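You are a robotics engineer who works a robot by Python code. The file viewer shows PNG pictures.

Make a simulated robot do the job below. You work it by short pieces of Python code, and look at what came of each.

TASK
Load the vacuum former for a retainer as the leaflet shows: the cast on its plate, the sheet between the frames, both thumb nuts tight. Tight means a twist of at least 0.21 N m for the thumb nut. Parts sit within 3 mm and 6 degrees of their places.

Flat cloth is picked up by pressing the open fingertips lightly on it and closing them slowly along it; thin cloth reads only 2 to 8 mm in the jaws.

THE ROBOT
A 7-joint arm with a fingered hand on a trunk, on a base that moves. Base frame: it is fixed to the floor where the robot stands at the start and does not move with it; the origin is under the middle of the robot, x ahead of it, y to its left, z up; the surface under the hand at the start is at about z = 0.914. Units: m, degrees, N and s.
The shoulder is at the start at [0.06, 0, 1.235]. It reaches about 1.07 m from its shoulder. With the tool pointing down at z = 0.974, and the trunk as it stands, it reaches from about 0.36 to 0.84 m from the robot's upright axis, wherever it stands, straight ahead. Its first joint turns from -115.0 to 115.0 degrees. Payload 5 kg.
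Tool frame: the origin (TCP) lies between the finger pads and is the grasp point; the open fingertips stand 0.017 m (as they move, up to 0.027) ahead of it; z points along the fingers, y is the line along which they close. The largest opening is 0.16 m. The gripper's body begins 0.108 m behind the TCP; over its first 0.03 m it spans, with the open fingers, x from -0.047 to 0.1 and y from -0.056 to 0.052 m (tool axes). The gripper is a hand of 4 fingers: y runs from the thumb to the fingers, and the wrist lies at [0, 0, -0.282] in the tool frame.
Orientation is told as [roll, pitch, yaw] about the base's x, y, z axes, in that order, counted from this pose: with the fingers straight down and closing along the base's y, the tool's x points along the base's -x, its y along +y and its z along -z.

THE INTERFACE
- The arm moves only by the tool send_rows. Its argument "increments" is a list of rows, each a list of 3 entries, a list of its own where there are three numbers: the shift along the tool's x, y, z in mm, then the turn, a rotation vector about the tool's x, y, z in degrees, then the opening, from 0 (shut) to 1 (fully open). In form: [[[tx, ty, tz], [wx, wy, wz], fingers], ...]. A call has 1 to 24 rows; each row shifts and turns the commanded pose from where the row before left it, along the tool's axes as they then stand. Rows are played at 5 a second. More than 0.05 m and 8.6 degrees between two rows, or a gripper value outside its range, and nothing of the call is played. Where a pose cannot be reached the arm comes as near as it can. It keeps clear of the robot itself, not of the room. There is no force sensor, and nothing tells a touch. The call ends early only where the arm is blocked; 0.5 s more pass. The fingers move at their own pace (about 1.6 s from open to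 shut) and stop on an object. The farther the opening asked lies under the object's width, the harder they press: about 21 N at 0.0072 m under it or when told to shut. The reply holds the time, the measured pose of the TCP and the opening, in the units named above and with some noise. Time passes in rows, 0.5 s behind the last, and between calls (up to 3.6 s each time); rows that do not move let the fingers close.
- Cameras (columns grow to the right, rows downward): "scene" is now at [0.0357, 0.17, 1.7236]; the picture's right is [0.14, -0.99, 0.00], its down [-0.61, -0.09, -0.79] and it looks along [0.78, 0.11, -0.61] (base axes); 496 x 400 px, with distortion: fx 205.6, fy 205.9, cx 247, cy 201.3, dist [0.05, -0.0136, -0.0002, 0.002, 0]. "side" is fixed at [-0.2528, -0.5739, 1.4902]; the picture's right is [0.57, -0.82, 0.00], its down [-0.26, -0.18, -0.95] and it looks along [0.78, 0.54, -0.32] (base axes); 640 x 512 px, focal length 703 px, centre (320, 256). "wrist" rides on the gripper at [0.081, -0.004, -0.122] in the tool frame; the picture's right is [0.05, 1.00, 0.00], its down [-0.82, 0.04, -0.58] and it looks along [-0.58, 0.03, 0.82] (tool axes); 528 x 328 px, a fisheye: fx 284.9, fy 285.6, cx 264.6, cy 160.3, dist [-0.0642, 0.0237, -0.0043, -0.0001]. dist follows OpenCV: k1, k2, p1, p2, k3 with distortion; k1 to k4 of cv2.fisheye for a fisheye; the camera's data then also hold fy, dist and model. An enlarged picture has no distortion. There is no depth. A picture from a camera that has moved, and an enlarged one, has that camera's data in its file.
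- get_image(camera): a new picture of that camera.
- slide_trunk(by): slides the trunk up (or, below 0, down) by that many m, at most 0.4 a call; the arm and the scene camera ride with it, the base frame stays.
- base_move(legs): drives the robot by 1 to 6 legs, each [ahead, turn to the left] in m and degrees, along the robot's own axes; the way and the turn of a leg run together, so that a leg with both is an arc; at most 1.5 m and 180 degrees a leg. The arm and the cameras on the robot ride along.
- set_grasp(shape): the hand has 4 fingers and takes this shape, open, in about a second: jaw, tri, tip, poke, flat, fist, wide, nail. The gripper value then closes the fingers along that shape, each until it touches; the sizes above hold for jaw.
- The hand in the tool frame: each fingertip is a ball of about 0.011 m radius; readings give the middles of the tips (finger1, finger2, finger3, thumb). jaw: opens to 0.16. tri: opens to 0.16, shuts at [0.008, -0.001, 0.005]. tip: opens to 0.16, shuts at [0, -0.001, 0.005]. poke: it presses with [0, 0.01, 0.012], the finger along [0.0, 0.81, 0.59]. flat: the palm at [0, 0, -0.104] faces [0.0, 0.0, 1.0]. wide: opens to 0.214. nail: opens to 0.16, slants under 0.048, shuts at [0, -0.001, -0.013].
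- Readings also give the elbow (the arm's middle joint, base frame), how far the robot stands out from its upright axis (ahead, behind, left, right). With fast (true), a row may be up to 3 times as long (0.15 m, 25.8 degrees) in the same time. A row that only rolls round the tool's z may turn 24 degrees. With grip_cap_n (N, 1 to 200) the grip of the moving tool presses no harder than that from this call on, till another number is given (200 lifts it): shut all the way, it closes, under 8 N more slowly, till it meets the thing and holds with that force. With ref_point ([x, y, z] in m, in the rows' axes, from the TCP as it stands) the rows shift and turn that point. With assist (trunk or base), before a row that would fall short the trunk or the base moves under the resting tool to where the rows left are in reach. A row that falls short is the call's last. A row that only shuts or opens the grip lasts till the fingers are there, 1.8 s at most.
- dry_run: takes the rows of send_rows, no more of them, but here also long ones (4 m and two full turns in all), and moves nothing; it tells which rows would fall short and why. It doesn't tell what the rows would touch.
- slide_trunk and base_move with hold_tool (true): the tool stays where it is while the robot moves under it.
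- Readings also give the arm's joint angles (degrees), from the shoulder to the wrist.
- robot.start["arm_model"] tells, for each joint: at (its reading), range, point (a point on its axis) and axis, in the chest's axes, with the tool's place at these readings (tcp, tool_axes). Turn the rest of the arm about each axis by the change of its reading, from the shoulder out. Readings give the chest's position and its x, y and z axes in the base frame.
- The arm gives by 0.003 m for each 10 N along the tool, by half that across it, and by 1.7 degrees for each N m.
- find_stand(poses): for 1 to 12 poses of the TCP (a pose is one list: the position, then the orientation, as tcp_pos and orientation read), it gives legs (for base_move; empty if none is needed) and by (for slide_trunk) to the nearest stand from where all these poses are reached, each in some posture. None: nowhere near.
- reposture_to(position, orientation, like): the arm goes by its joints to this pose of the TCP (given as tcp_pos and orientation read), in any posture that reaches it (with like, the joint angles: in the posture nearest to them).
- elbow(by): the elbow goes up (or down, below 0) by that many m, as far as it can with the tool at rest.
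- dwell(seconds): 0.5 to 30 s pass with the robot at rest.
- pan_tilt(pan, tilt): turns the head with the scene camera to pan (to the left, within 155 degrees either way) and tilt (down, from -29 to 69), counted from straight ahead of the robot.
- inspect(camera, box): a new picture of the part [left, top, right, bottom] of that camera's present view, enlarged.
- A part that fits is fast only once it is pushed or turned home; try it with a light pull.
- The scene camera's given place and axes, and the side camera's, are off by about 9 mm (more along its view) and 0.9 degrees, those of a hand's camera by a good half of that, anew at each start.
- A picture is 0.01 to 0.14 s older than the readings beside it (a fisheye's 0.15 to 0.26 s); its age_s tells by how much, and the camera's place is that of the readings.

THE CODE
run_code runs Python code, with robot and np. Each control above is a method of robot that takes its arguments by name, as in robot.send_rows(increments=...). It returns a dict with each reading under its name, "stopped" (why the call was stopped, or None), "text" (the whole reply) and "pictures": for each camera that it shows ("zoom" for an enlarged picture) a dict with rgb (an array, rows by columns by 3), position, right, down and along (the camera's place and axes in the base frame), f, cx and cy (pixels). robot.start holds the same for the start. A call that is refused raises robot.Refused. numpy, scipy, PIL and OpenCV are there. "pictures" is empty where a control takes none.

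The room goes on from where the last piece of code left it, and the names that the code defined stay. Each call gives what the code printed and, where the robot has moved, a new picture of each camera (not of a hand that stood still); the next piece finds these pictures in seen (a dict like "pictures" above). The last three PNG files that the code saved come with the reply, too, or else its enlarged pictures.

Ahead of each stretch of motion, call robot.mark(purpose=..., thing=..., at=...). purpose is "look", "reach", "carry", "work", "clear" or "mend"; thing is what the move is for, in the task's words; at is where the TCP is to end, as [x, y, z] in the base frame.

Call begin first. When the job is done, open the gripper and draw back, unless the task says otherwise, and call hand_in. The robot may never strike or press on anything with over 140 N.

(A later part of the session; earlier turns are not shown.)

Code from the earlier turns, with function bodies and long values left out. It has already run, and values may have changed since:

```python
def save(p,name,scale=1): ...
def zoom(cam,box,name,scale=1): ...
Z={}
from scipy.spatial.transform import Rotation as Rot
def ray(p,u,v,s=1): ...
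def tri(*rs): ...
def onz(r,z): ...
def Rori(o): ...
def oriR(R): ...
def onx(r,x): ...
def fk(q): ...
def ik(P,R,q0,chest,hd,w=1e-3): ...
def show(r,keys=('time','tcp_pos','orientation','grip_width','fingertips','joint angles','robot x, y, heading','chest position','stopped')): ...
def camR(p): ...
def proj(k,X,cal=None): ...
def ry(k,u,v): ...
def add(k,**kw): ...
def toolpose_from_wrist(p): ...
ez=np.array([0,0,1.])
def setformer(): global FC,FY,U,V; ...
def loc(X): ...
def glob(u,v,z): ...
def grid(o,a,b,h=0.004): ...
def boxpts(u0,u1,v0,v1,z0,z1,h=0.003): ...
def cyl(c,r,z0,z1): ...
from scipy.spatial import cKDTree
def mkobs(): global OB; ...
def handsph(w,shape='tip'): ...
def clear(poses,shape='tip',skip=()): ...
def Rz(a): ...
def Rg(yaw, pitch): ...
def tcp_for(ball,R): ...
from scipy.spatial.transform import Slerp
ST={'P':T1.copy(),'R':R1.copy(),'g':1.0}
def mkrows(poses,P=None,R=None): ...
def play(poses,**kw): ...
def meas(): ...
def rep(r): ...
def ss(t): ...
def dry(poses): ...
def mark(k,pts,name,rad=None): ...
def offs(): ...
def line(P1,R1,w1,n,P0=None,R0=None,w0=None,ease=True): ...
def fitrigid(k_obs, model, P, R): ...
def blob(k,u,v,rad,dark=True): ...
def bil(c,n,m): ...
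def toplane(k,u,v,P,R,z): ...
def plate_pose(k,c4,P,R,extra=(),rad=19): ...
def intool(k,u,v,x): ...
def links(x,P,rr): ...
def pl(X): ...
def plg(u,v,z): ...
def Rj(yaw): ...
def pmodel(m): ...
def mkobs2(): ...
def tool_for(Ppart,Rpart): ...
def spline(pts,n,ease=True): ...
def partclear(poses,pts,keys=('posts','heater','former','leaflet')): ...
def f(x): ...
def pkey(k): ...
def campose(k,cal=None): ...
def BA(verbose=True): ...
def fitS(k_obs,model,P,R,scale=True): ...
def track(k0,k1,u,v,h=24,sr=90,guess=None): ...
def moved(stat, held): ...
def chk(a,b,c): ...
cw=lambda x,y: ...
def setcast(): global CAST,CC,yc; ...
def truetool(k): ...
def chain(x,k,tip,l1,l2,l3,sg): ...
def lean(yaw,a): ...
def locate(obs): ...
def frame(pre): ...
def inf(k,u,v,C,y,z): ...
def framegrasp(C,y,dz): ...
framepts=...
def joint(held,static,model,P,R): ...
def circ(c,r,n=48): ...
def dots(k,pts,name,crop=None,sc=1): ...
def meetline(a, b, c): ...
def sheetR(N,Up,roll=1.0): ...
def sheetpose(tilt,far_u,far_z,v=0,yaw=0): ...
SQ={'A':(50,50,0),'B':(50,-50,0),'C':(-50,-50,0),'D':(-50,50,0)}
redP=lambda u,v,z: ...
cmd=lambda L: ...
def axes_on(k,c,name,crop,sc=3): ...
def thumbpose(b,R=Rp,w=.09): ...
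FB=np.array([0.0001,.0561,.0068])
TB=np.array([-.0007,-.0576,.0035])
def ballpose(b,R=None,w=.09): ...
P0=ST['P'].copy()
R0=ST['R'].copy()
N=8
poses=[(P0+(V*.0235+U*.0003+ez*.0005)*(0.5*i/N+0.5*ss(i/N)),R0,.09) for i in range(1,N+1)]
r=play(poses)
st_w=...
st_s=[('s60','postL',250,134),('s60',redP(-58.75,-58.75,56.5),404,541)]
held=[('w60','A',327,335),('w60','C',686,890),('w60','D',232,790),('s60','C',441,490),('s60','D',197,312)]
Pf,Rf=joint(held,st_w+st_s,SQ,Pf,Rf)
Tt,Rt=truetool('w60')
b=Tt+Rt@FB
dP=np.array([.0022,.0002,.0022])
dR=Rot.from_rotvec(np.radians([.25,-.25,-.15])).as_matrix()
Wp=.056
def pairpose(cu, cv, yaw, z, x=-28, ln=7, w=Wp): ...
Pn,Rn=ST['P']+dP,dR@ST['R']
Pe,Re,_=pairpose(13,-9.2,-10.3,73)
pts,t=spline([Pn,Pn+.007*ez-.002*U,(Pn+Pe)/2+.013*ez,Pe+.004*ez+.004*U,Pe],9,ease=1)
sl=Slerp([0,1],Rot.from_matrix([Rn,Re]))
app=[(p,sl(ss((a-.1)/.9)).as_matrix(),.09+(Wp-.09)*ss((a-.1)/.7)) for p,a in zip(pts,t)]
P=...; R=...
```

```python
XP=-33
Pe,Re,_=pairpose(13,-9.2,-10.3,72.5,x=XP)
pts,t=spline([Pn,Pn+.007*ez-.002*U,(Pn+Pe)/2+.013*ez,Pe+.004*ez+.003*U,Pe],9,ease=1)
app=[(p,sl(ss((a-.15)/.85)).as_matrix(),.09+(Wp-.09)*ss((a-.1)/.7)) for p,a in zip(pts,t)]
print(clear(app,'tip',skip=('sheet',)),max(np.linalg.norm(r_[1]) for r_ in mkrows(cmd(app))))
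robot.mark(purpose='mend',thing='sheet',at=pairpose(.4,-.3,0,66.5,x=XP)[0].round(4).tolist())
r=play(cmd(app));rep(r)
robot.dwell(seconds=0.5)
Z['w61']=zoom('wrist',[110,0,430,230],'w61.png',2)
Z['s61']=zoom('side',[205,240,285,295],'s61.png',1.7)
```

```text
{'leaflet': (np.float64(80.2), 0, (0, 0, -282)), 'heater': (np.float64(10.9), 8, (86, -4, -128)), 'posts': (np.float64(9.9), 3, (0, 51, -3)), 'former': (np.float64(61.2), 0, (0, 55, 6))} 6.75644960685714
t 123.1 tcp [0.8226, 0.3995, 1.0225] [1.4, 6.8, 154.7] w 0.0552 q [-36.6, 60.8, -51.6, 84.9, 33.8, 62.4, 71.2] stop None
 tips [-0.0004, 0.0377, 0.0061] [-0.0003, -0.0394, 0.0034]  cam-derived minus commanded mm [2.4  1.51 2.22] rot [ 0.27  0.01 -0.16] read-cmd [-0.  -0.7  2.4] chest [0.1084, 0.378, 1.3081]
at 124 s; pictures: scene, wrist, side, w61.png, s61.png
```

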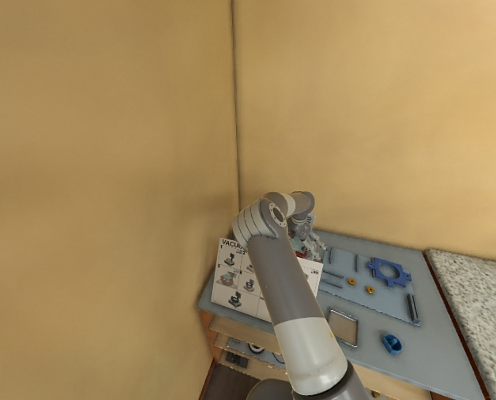

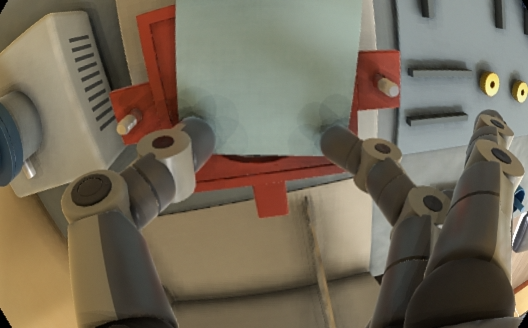

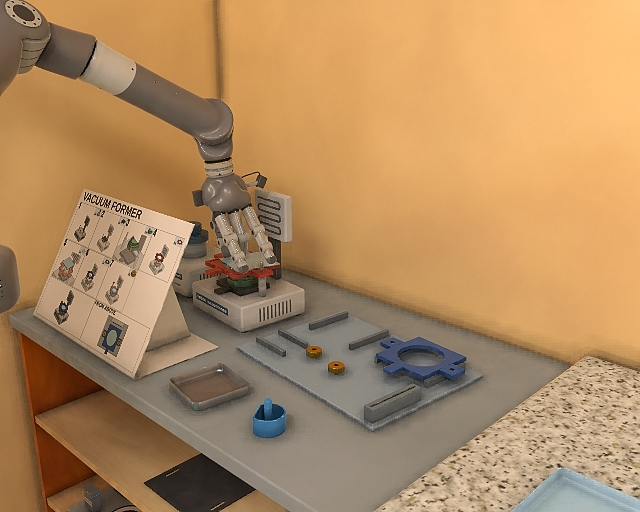

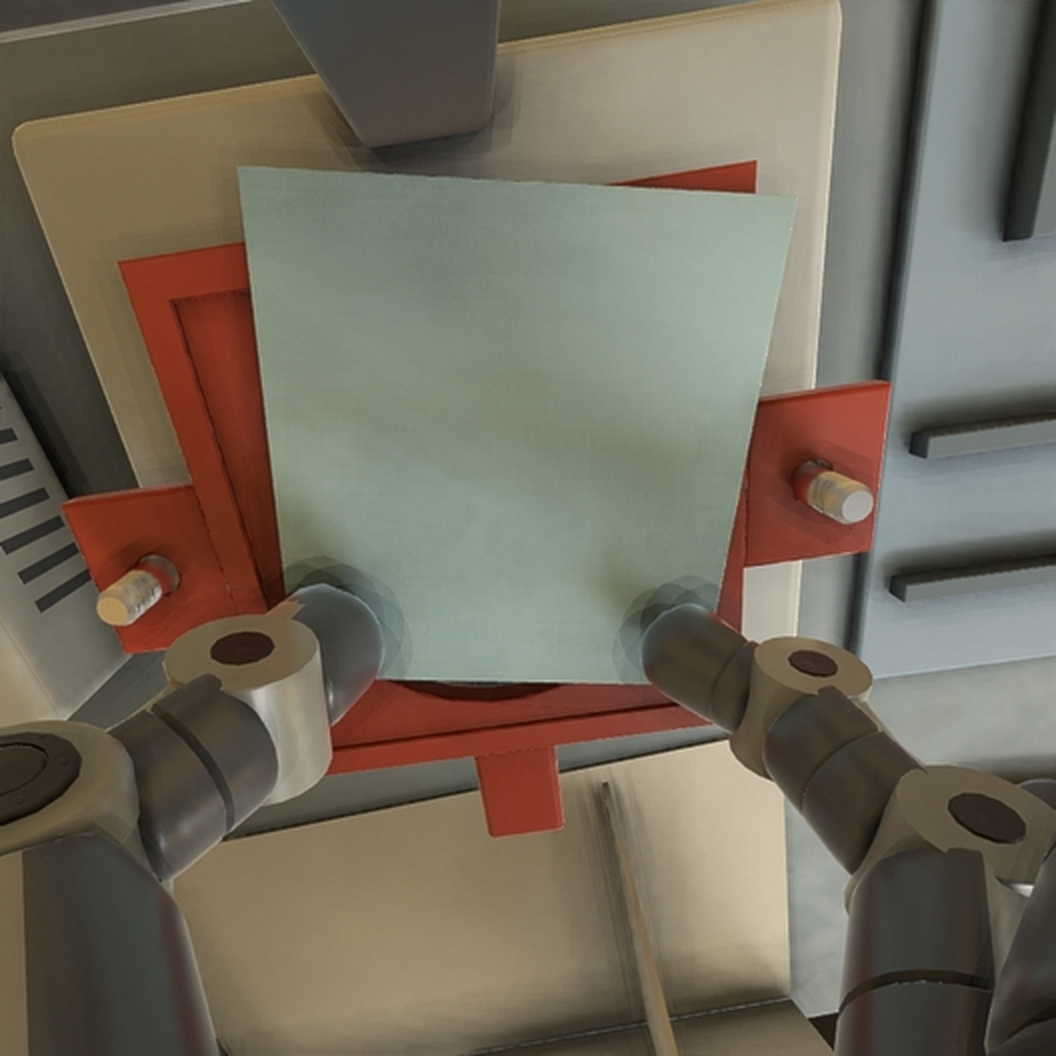

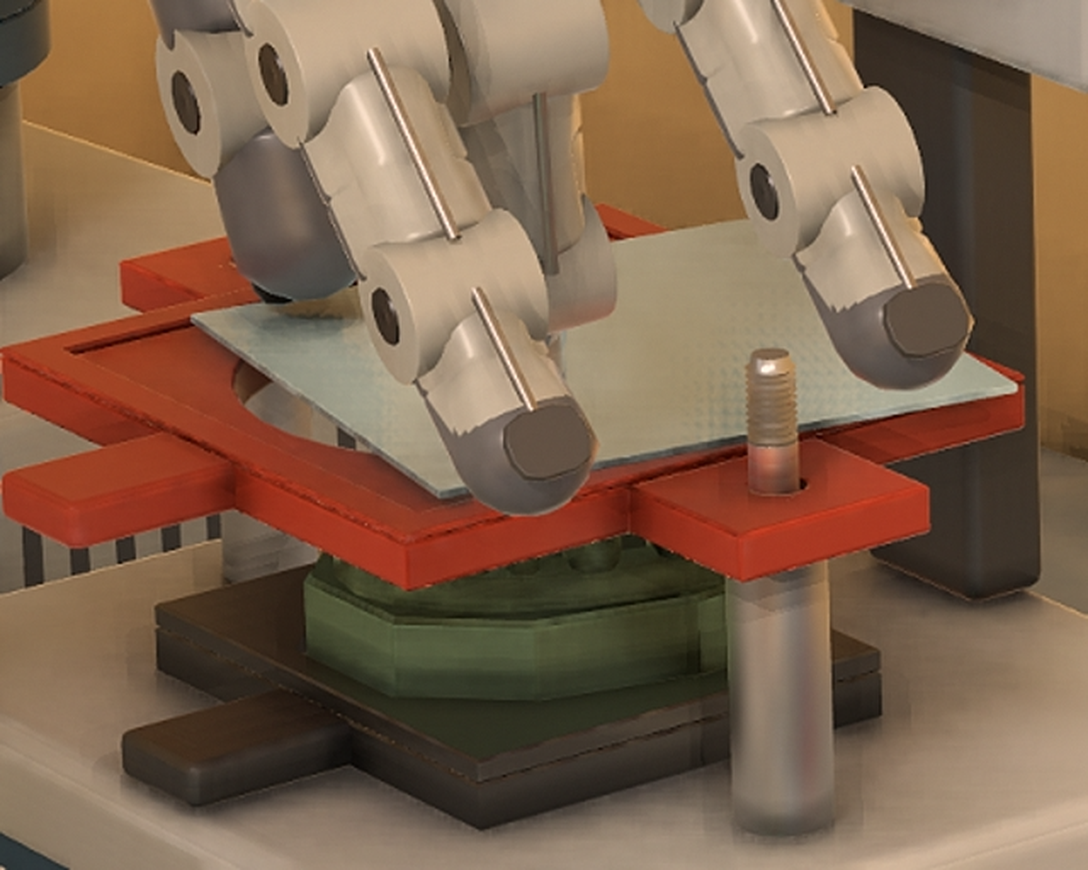

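```python
st_w=[('w61',redP(58.75,-58.75,56.5),756,160),('w61',redP(58.75,58.75,56.5),120,261),('w61','postR',855,506),('w61','postL',112,611)]
st_s=[('s61','postR',770,352),('s61',redP(-58.75,-58.75,56.5),406,546),('s61',redP(58.75,58.75,56.5),602,204)]
held=[('w61','A',238,166),('w61','B',797,196),('s61','C',440,494),('s61','D',191,315),('s61','B',1016,385)]
Pf,Rf=joint(held,st_w+st_s,SQ,Pf,Rf)
for n in 'ABCD': x=loc(Pf+Rf@np.array(SQ[n])/1000);print(n,x.round(1))
Tt,Rt=truetool('w61');bf=Tt+Rt@np.array([-.0004,.0377,.0061]);bt=Tt+Rt@np.array([-.0003,-.0394,.0034]);print(loc(bf),loc(bt),'dP',(Tt-ST['P'])*1000,Rot.from_matrix(Rt@ST['R'].T).as_rotvec(degrees=True))
Z['s61b']=zoom('side',[216,246,240,266],'s61b.png',1.7);mark('s61b',[bt],'a.png',rad=.012)
Z['c61']=zoom('scene',[285,232,325,264],'c61.png',2)
```

```text
res [('w61', 'A', [-0.9, -0.2]), ('w61', 'B', [0.9, -0.0]), ('s61', 'C', [-0.6, -0.3]), ('s61', 'D', [-1.8, 0.4]), ('s61', 'B', [1.9, 0.8]), ('w61', '', [-1.8, 2.0]), ('w61', '', [-1.2, 0.2]), ('w61', 'postR', [1.9, -0.3]), ('w61', 'postL', [1.8, -1.2]), ('s61', 'postR', [-0.2, 1.5]), ('s61', '', [-1.3, -6.0]), ('s61', '', [1.3, 2.0])]
part [12.07 -8.82 58.45] [ 0.14 -0.03 -9.74] cam corr [ 0.2  0.4 -0.4  0.1  0.7 -1.6]
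A [69.8 32.  58.6]
B [ 52.9 -66.6  58.4]
C [-45.7 -49.6  58.3]
D [-28.7  48.9  58.5]
[-27.8217 -40.8211  73.6954] [-14.4379  35.1511  74.6002] dP [1.1375 1.0545 3.1414] [ 0.1947 -0.0671 -0.0102]
at 124 s; pictures: s61b.png, a.png, c61.png
```

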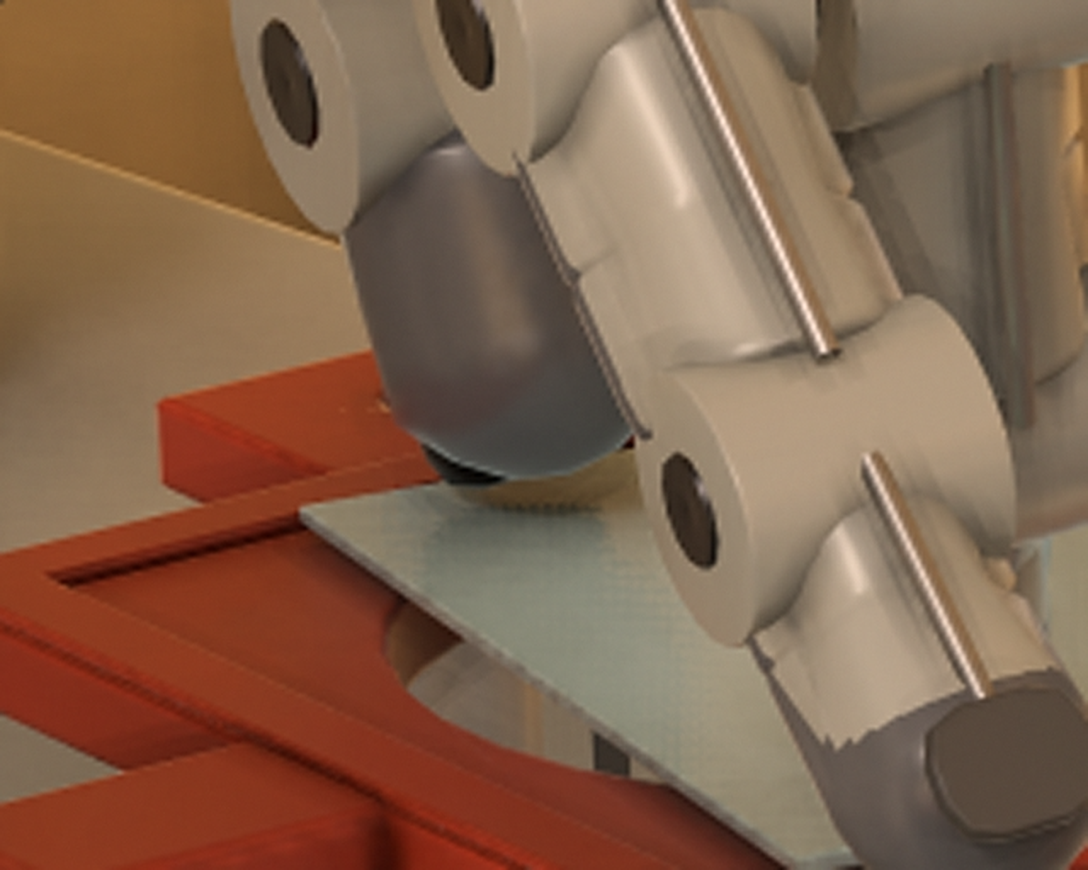

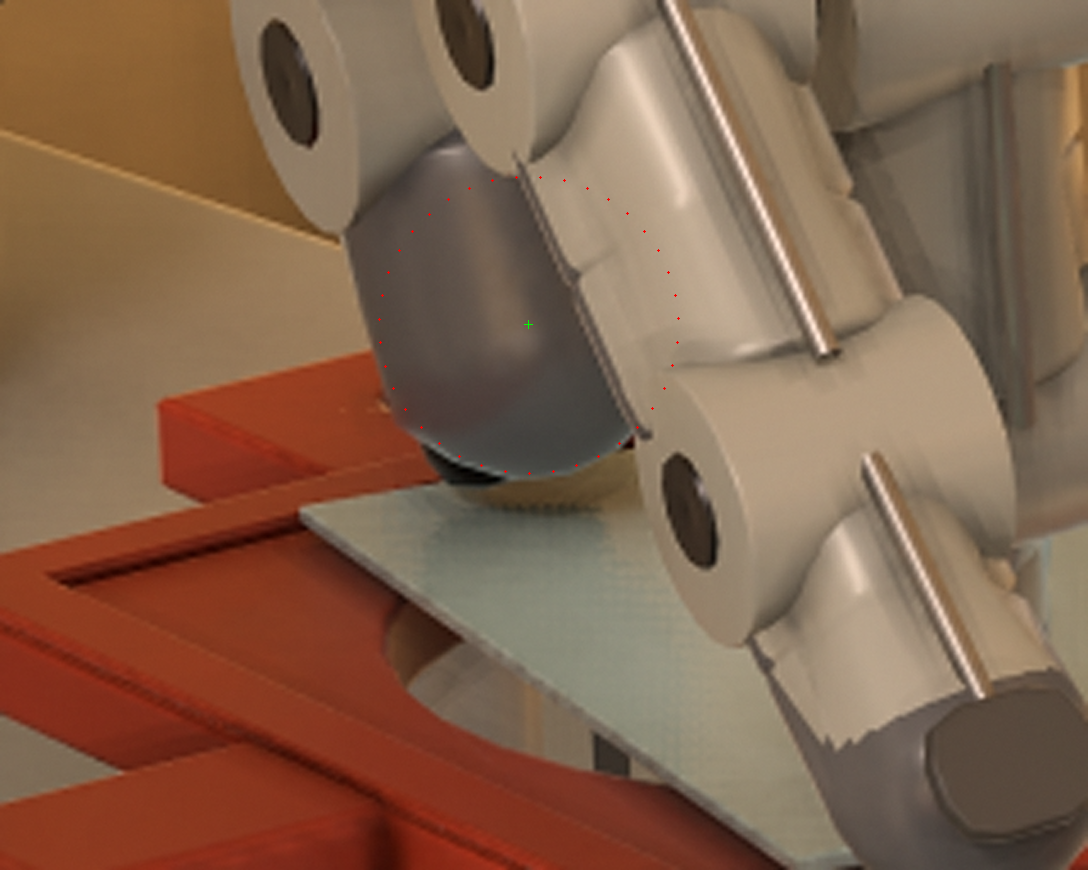

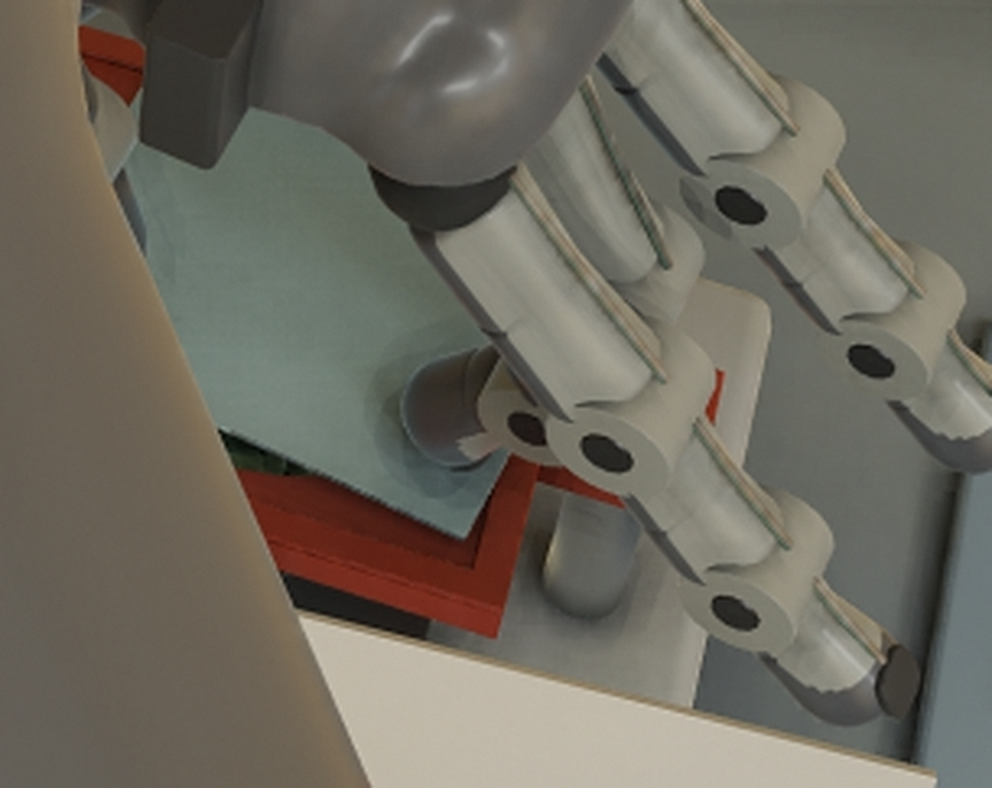

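```python
dP=np.array([.0015,.0008,.0026]);dR=Rot.from_rotvec(np.radians([.2,-.1,-.05])).as_matrix()
Wr=.10;F2=np.array([0,Wr/2+.011,.0062])
def rowpose(cu,cv,yaw,z,x=-6,y=8,ln=20):
    R=Rz(FY+yaw)@Rot.from_euler('x',-.3,degrees=True).as_matrix()@lean(0,ln)
    c=glob(cu,cv,z)+Rz(FY+yaw)@np.array([x,y,0])/1000
    return (c-R@F2,R,Wr)
Pn,Rn=ST['P']+dP,dR@ST['R']
up=line(Pn+.028*ez-.012*U,Rn,.075,3,P0=Pn,R0=Rn,w0=.056)
Pu=up[-1][0]
Pe,Re,_=rowpose(12.1,-8.8,-9.7,73)
print(loc(Pu),loc(Pe),oriR(Re))
print('open',clear([(Pu+ez*d,Rn,w) for w,d in ((.075,0),(.12,-.01),(.16,0))],'jaw',skip=('sheet',)))
pts,t=spline([Pu,glob(-48,4,113),Pe+.028*ez,Pe],14,ease=1)
sl=Slerp([0,1],Rot.from_matrix([Rn,Re]))
tt=np.arange(1,15)/14
turn=[(p,sl(np.clip(0.7*a/.86+0.3*ss(a/.86),0,1)).as_matrix(),.16+(Wr-.16)*ss(a/.55)) for p,a in zip(pts,tt)]
for P,R,w in turn: print([loc(P+R@np.array([x,w/2+.011,.0062])).round(0).tolist() for x in (-.03,.03)],loc(P+R@np.array([0,-w/2-.013,.004])).round(0))
print(clear(turn,'jaw',skip=('sheet',)))
print(clear([rowpose(12.1,-8.8,-9.7,67),rowpose(0,0,0,66.5)],'jaw',skip=('sheet',)))
print(max(np.linalg.norm(r_[1]) for r_ in mkrows(cmd(up+turn))))
redpts=np.array([redP(*(p*1000+[0,0,55.5])) for p in framepts]);OB['red']=cKDTree(redpts)
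print(clear(turn+[rowpose(12.1,-8.8,-9.7,67),rowpose(0,0,0,66.5)],'jaw',skip=('sheet','leaflet','heater','posts','former')))
print(loc(OB['leaflet'].data.min(0)),len(OB['leaflet'].data))
```

```text
[-33.0602  -3.6753 106.3826] [-51.0715  10.0343  57.9631] [  20.       -0.3    -114.8179]
open {'leaflet': (np.float64(79.8), 2, (-30, 85, -16)), 'heater': (np.float64(31.5), 1, (86, -4, -128)), 'posts': (np.float64(10.4), 1, (0, -72, 4)), 'former': (np.float64(77.4), 1, (-30, 70, 6))}
[[-72.0, -90.0, 103.0], [-13.0, -94.0, 110.0]] [-28.  89. 100.]
[[-66.0, -88.0, 107.0], [-6.0, -85.0, 115.0]] [-42.  87. 100.]
[[-60.0, -84.0, 110.0], [-1.0, -73.0, 119.0]] [-57.  83. 100.]
[[-53.0, -77.0, 113.0], [3.0, -59.0, 122.0]] [-69.  76.  98.]
[[-45.0, -70.0, 113.0], [8.0, -43.0, 121.0]] [-78.  69.  95.]
[[-38.0, -63.0, 109.0], [11.0, -28.0, 116.0]] [-85.  61.  87.]
[[-30.0, -56.0, 102.0], [13.0, -15.0, 109.0]] [-91.  54.  77.]
[[-22.0, -51.0, 96.0], [14.0, -4.0, 101.0]] [-97.  48.  67.]
[[-14.0, -46.0, 91.0], [16.0, 6.0, 95.0]] [-102.   40.   59.]
[[-7.0, -41.0, 87.0], [15.0, 15.0, 90.0]] [-105.   33.   51.]
[[-2.0, -35.0, 83.0], [14.0, 23.0, 84.0]] [-107.   26.   45.]
[[2.0, -30.0, 80.0], [13.0, 29.0, 79.0]] [-108.   20.   39.]
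[[2.0, -29.0, 76.0], [13.0, 30.0, 75.0]] [-108.   20.   35.]
[[2.0, -29.0, 73.0], [13.0, 30.0, 73.0]] [-108.   20.   33.]
{'leaflet': (np.float64(22.6), 13, (0, -72, -60)), 'heater': (np.float64(42.7), 0, (86, -4, -128)), 'posts': (np.float64(20.3), 8, (-30, 60, 6)), 'former': (np.float64(33.9), 13, (0, -62, 4))}
{'leaflet': (np.float64(4.6), 1, (0, -72, -60)), 'heater': (np.float64(50.3), 0, (30, 68, -21)), 'posts': (np.float64(21.3), 1, (30, 64, -8)), 'former': (np.float64(29.7), 0, (0, -62, 4))}
8.662443120159576
{'red': (np.float64(-0.3), 15, (30, 60, 6))}
[-323.3107 -168.4325  -56.7061] 14664
at 124 s; pictures: none, as the robot has not moved
```

```python
Z['s62']=zoom('side',[135,255,215,355],'s62.png',1.7)
Z['w62']=zoom('wrist',[200,150,420,328],'w62.png',2)
for pose in (rowpose(12.1,-8.8,-9.7,67),rowpose(0,0,0,66.5)):
    S=handsph(Wr,'jaw');X=S[:,:3]@pose[1].T+pose[0];L=np.array([loc(x) for x in X]);i=np.argsort(L[:,0]-S[:,3]*1000)[:4];print(L[i].round(0),S[i,3])
```

```text
[[-146.   28.  317.]
 [-139.   26.  296.]
 [-132.   25.  277.]
 [-125.   24.  259.]] [0.06  0.039 0.039 0.039]
[[-162.    9.  316.]
 [-154.    9.  296.]
 [-148.    9.  277.]
 [-141.    9.  258.]] [0.06  0.039 0.039 0.039]
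at 124 s; pictures: s62.png, w62.png
```

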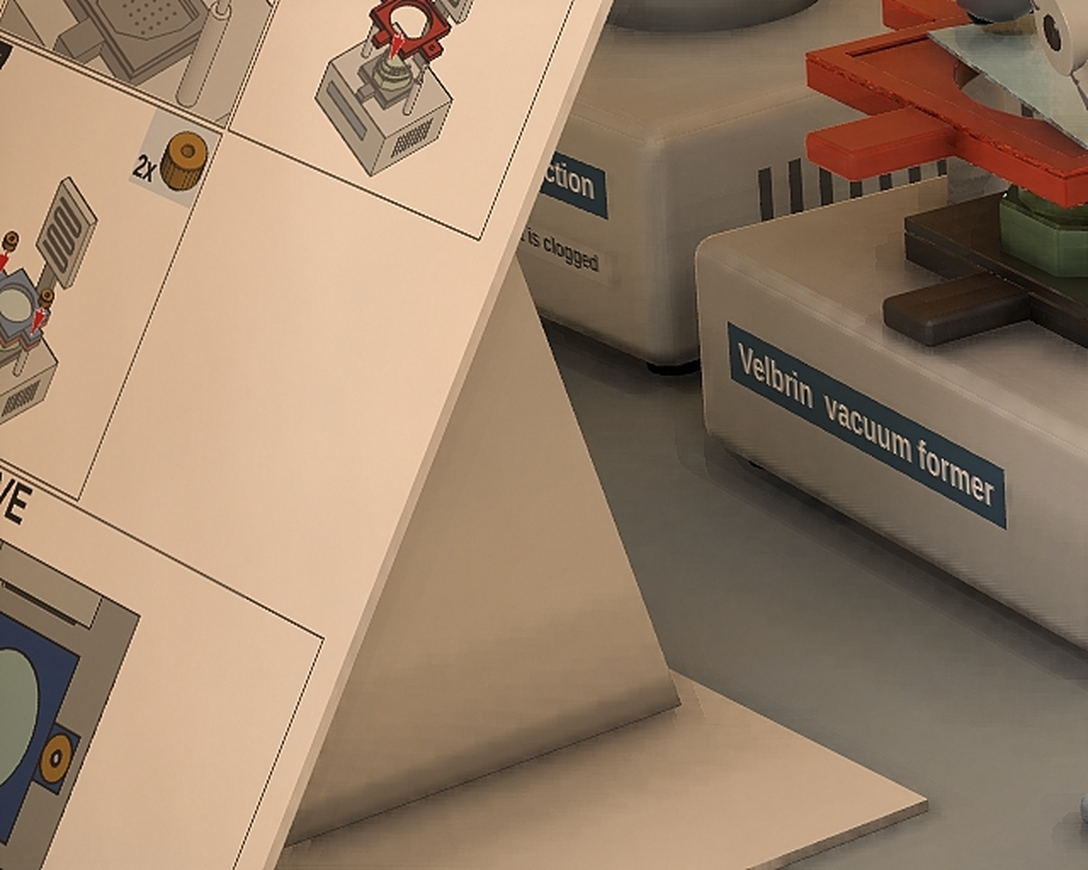

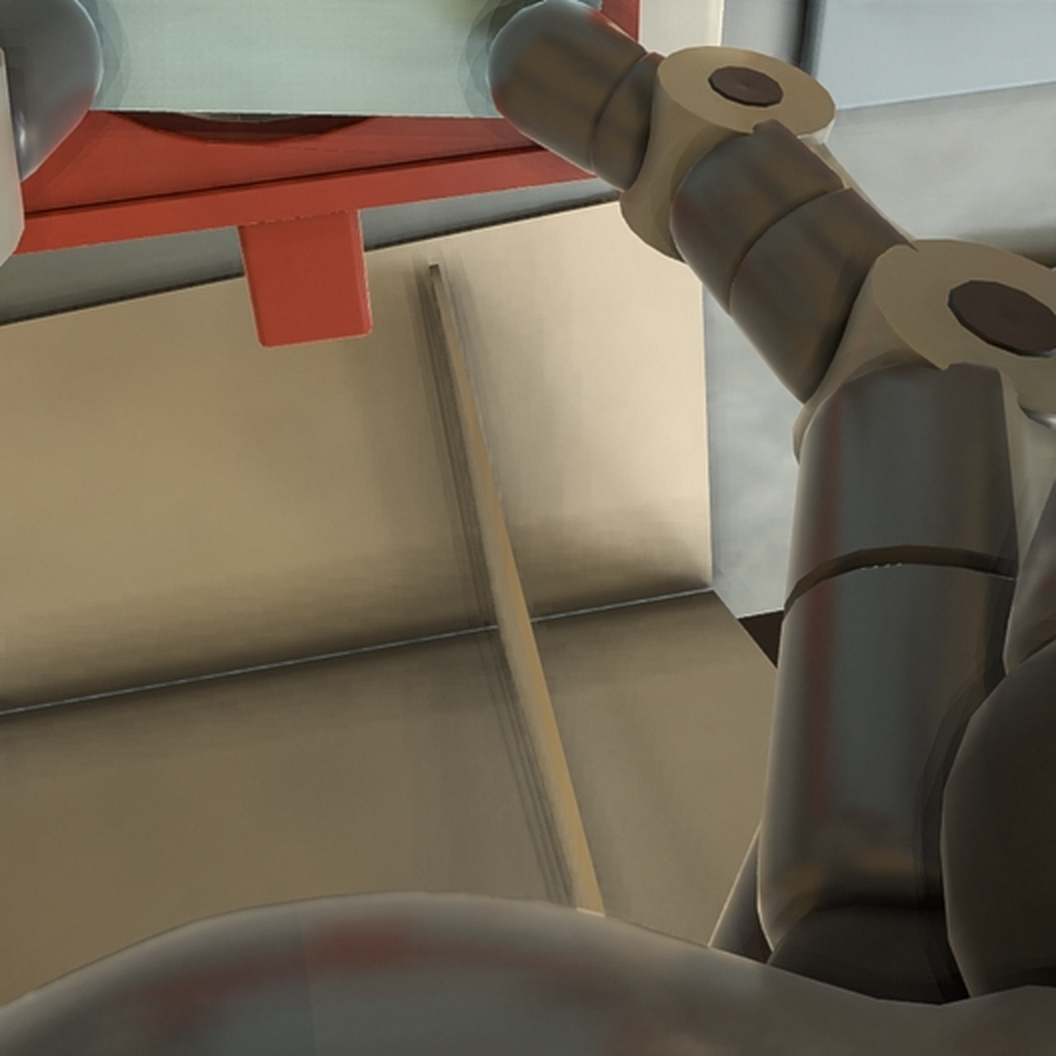

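```python
pts,t=spline([Pu,glob(-48,4,113),Pe+.028*ez,Pe],15,ease=1);tt=np.arange(1,16)/15
turn=[(p,sl(np.clip(0.7*a/.86+0.3*ss(a/.86),0,1)).as_matrix(),.16+(Wr-.16)*ss(a/.55)) for p,a in zip(pts,tt)]
print(max(np.linalg.norm(r_[1]) for r_ in mkrows(cmd(up+turn))))
robot.mark(purpose='mend',thing='sheet',at=rowpose(.4,-.3,0,67)[0].round(4).tolist())
r=play(cmd(up))
r=robot.set_grasp(shape='jaw');ST['g']=1.0;print(r['stopped'],r['grip_width'])
r=play(cmd(turn));rep(r);print(r['fingertips'],r['elbow'])
robot.dwell(seconds=0.5)
Z['w63']=zoom('wrist',[180,0,500,290],'w63.png',2)
Z['s63']=zoom('side',[205,240,285,295],'s63.png',1.7)
Z['c63']=zoom('scene',[270,222,325,264],'c63.png',2)
```

```text
8.105891342721046
None 0.1595
t 128.9 tcp [0.7981, 0.4228, 0.9998] [20.1, -0.3, -114.7] w 0.0995 q [-32.9, 47.4, -30.3, 102.5, 21.8, 23.3, 7.8] stop None
 tips [-0.0008, 0.0606, 0.0058] [-0.0003, -0.0625, 0.0032]  cam-derived minus commanded mm [1.08 1.43 2.48] rot [ 0.26 -0.27  0.11] read-cmd [0.9 1.5 0.1] chest [0.1084, 0.378, 1.3084]
[[0.0305, 0.061, 0.0058], [-0.0008, 0.0606, 0.0058], [-0.0299, 0.0607, 0.0059], [-0.0003, -0.0625, 0.0032]] [0.4411, 0.5239, 1.5417]
at 129 s; pictures: scene, wrist, side, w63.png, s63.png, c63.png
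```

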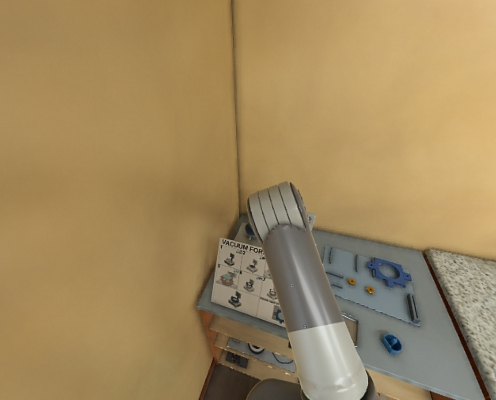

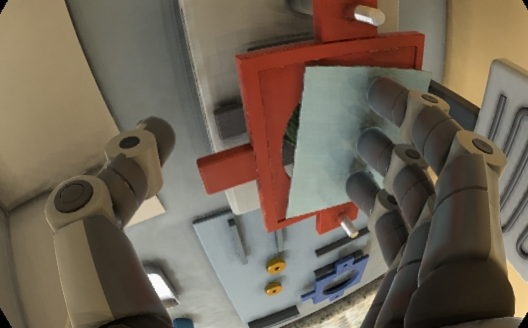

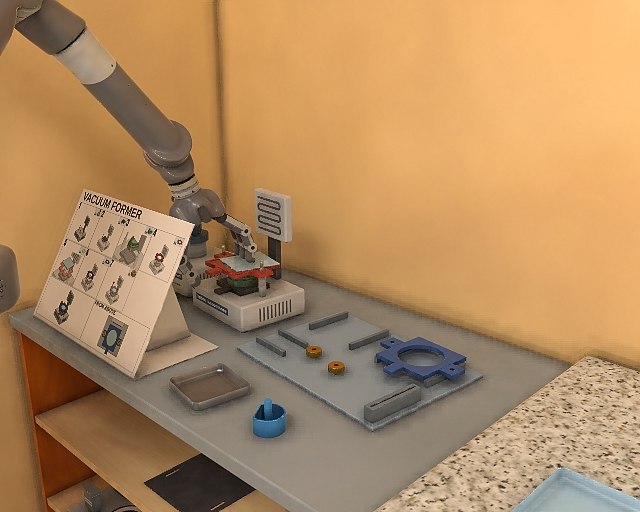

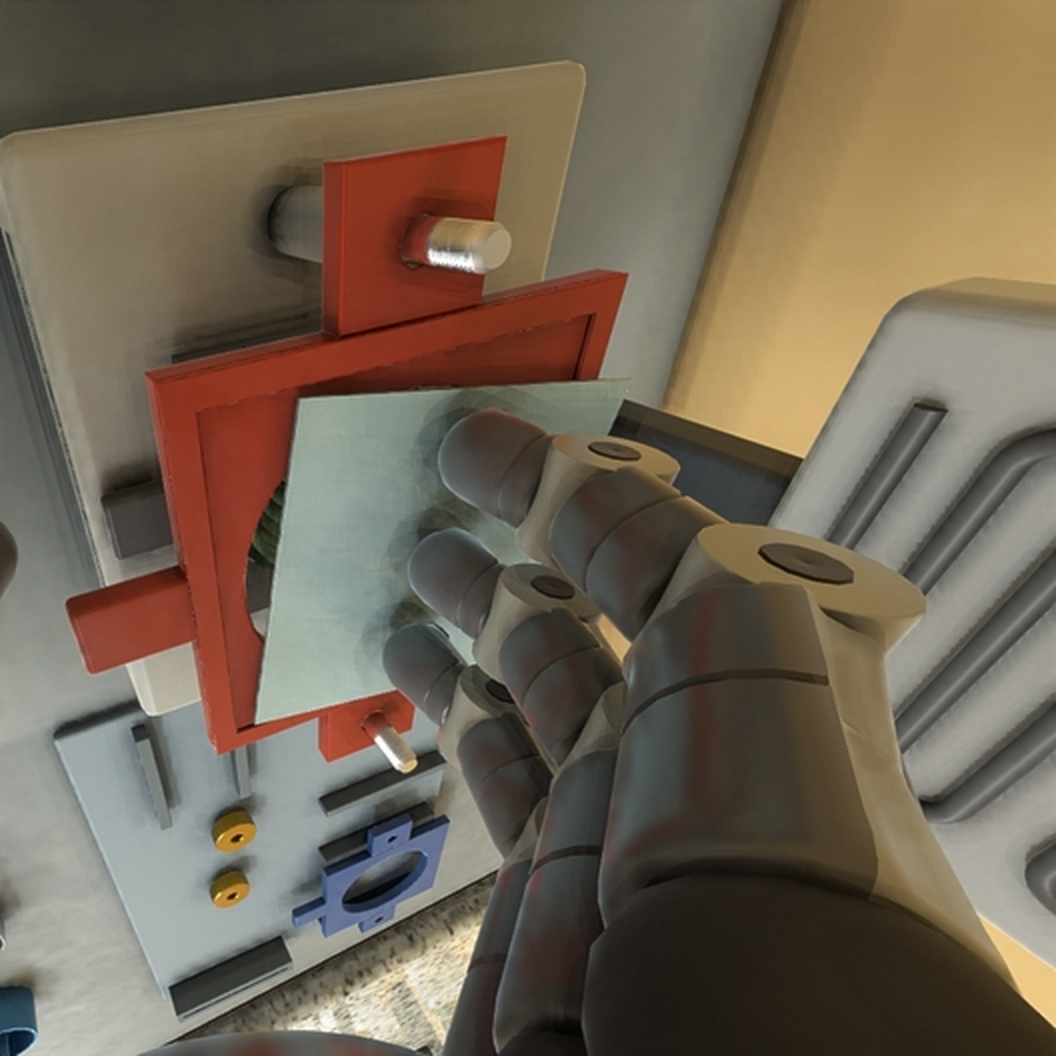

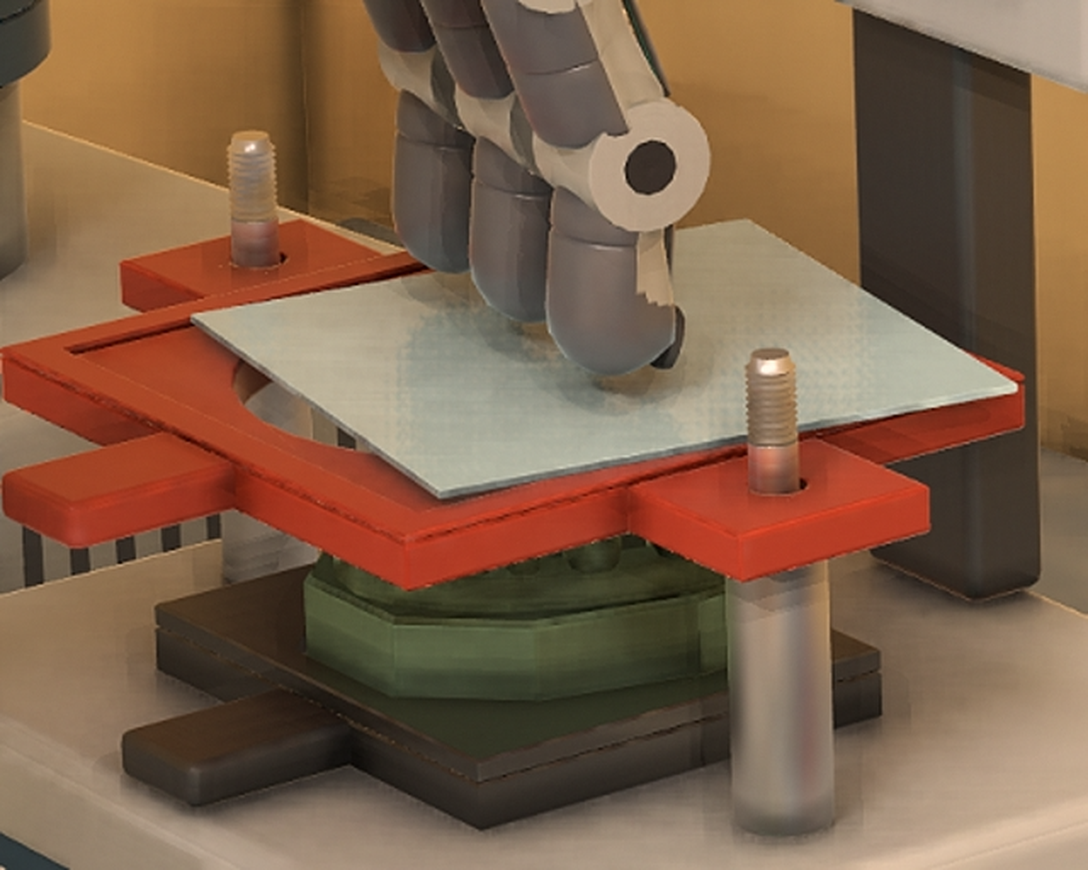

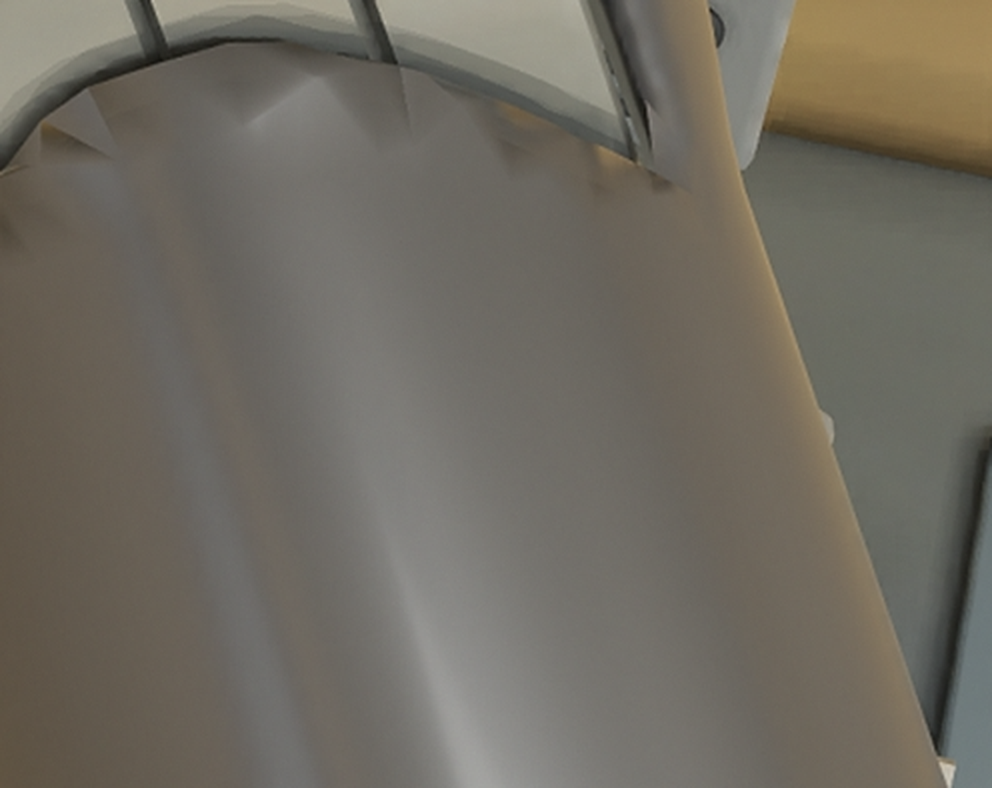

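```python
RD={'NL':(-58.75,58.75,1),'NR':(-58.75,-58.75,1),'FL':(58.75,58.75,1),'FR':(58.75,-58.75,1),'rNL':(-51.15,51.15,1),'rFL':(51.15,51.15,1),'rNR':(-51.15,-51.15,1)}
Pr,Rr=joint([('w63','NL',161,381),('w63','FL',629,272),('w63','NR',218,753),('w63','rNL',196,412),('w63','rFL',596,311),('w63','rNR',237,731),('s63','NR',406,546),('s63','FR',1024,377),('s63','rNL',62,345),('s61','FL',602,204)],
 [('w63','postL',498,245),('w63','postR',410,765),('w63','nut1',239,836),('w63','nut2',234,894),('w63','bluHL',392,838),('w63','bluHR',379,919)],RD,glob(.4,-.3,55.5),Rz(FY))
rp=lambda n:Pr+Rr@np.array(RD[n])/1000
Pf,Rf=joint([('w63','D',299,398),('w63','A',631,378),('w63','C',255,724),('s63','A',747,220),('s63','B',1016,385),('s63','C',440,494),('s63','D',191,315)],
 [('w63',rp('NL'),161,381),('w63',rp('FL'),629,272),('w63',rp('NR'),218,753),('w63','postL',498,245),('w63','postR',410,765),('w63','nut1',239,836),('w63','nut2',234,894)],SQ,Pf,Rf)
print('sheet in frame',Rr.T@(Pf-Pr)*1000,Rot.from_matrix(Rr.T@Rf).as_euler('xyz',degrees=True))
Tt,Rt=truetool('w63');B3=[Tt+Rt@np.array(f) for f in r['fingertips'][:3]]
for b in B3: print(loc(b).round(1),(Rf.T@(b-Pf)*1000).round(1))
print('dP',(Tt-ST['P'])*1000,Rot.from_matrix(Rt@ST['R'].T).as_rotvec(degrees=True))
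mark('s63',B3,'a.png',rad=.0106)
```

```text
res [('w63', 'NL', [-3.8, 1.6]), ('w63', 'FL', [1.5, -1.0]), ('w63', 'NR', [-0.3, -0.0]), ('w63', 'rNL', [2.6, -0.3]), ('w63', 'rFL', [-0.9, 1.2]), ('w63', 'rNR', [0.7, -1.5]), ('s63', 'NR', [-0.5, -5.1]), ('s63', 'FR', [-1.7, 1.4]), ('s63', 'rNL', [2.8, 3.0]), ('s61', 'FL', [-0.1, -0.9]), ('w63', 'postL', [-0.1, -0.0]), ('w63', 'postR', [0.3, -1.0]), ('w63', 'nut1', [-1.6, 1.4]), ('w63', 'nut2', [-1.0, 1.0]), ('w63', 'bluHL', [0.4, -0.4]), ('w63', 'bluHR', [0.4, -0.4])]
part [ 0.04 -0.75 55.93] [0.48 0.09 0.15] cam corr [-0.2 -0.1  0.6 -0.8 -1.1 -1.1]
res [('w63', 'D', [0.7, 0.2]), ('w63', 'A', [0.6, 0.1]), ('w63', 'C', [0.0, 0.0]), ('s63', 'A', [-0.3, -0.1]), ('s63', 'B', [2.3, 0.6]), ('s63', 'C', [-0.8, -0.6]), ('s63', 'D', [-1.5, 1.3]), ('w63', '', [-1.8, 1.1]), ('w63', '', [0.3, -0.6]), ('w63', '', [0.6, -1.4]), ('w63', 'postL', [-0.3, 0.4]), ('w63', 'postR', [0.5, -2.5]), ('w63', 'nut1', [-1.3, 0.9]), ('w63', 'nut2', [-0.8, 0.6])]
part [11.64 -9.57 58.66] [-0.02 -0.03 -9.8 ] cam corr [-0.6  0.3 -0.1  0.1 -0.4 -0.8]
sheet in frame [11.5781 -8.8272  2.817 ] [-0.4771 -0.2051 -9.9547]
[11.1 30.7 73.3] [-7.4 39.6 14.6]
[ 5.5 -0.1 73.2] [-7.6  8.3 14.5]
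[  0.8 -28.8  73.2] [ -7.4 -20.8  14.5]
dP [0.3178 1.5914 2.4876] [ 0.3178 -0.2263  0.0673]
at 129 s; pictures: a.png
```

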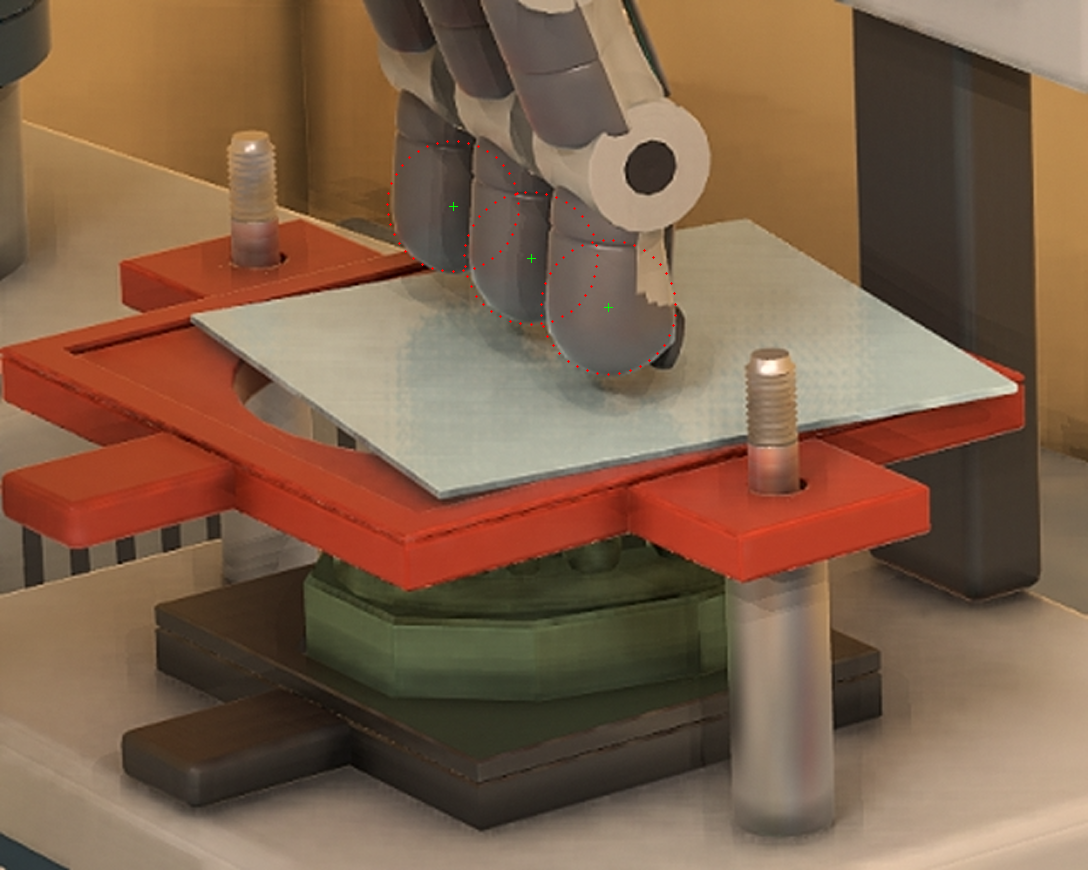

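```python
P0=ST['P'].copy();R0=ST['R'].copy();dPn=Tt-P0
def moved(P,R,c,d,ang): 
    Q=Rz(ang);return c+d+Q@(P+dPn-c)-dPn,Q@R
press=[(P0-ez*h,R0,Wr) for h in (.0025,.0045,.0054)]
d=(Pr-Pf)*[1,1,0];N=10
drag=[(*moved(press[-1][0],R0,Pf,d*a,9.9*a),Wr) for a in 0.4*np.arange(1,N+1)/N+0.6*ss(np.arange(1,N+1)/N)]
r=play(press+drag);rep(r);print(r['fingertips'])
robot.dwell(seconds=0.5)
Z['w64']=zoom('wrist',[180,0,500,290],'w64.png',2)
Z['s64']=zoom('side',[205,240,285,295],'s64.png',1.7)
```

```text
t 132.2 tcp [0.7837, 0.4229, 0.9955] [20.2, -0.2, -105.0] w 0.1002 q [-26.4, 43.9, -22.5, 106.7, 21.0, 17.0, -1.0] stop None
 tips [-0.0008, 0.0606, 0.0058] [-0.0003, -0.0625, 0.0032]  cam-derived minus commanded mm [1.47 1.05 1.85] rot [ 0.27 -0.29 -0.27] read-cmd [0.7 0.4 1.2] chest [0.1081, 0.378, 1.3084]
[[0.0305, 0.061, 0.0058], [-0.0008, 0.0606, 0.0058], [-0.0301, 0.061, 0.0048], [-0.0003, -0.0625, 0.0032]]
at 133 s; pictures: scene, wrist, side, w64.png, s64.png
```

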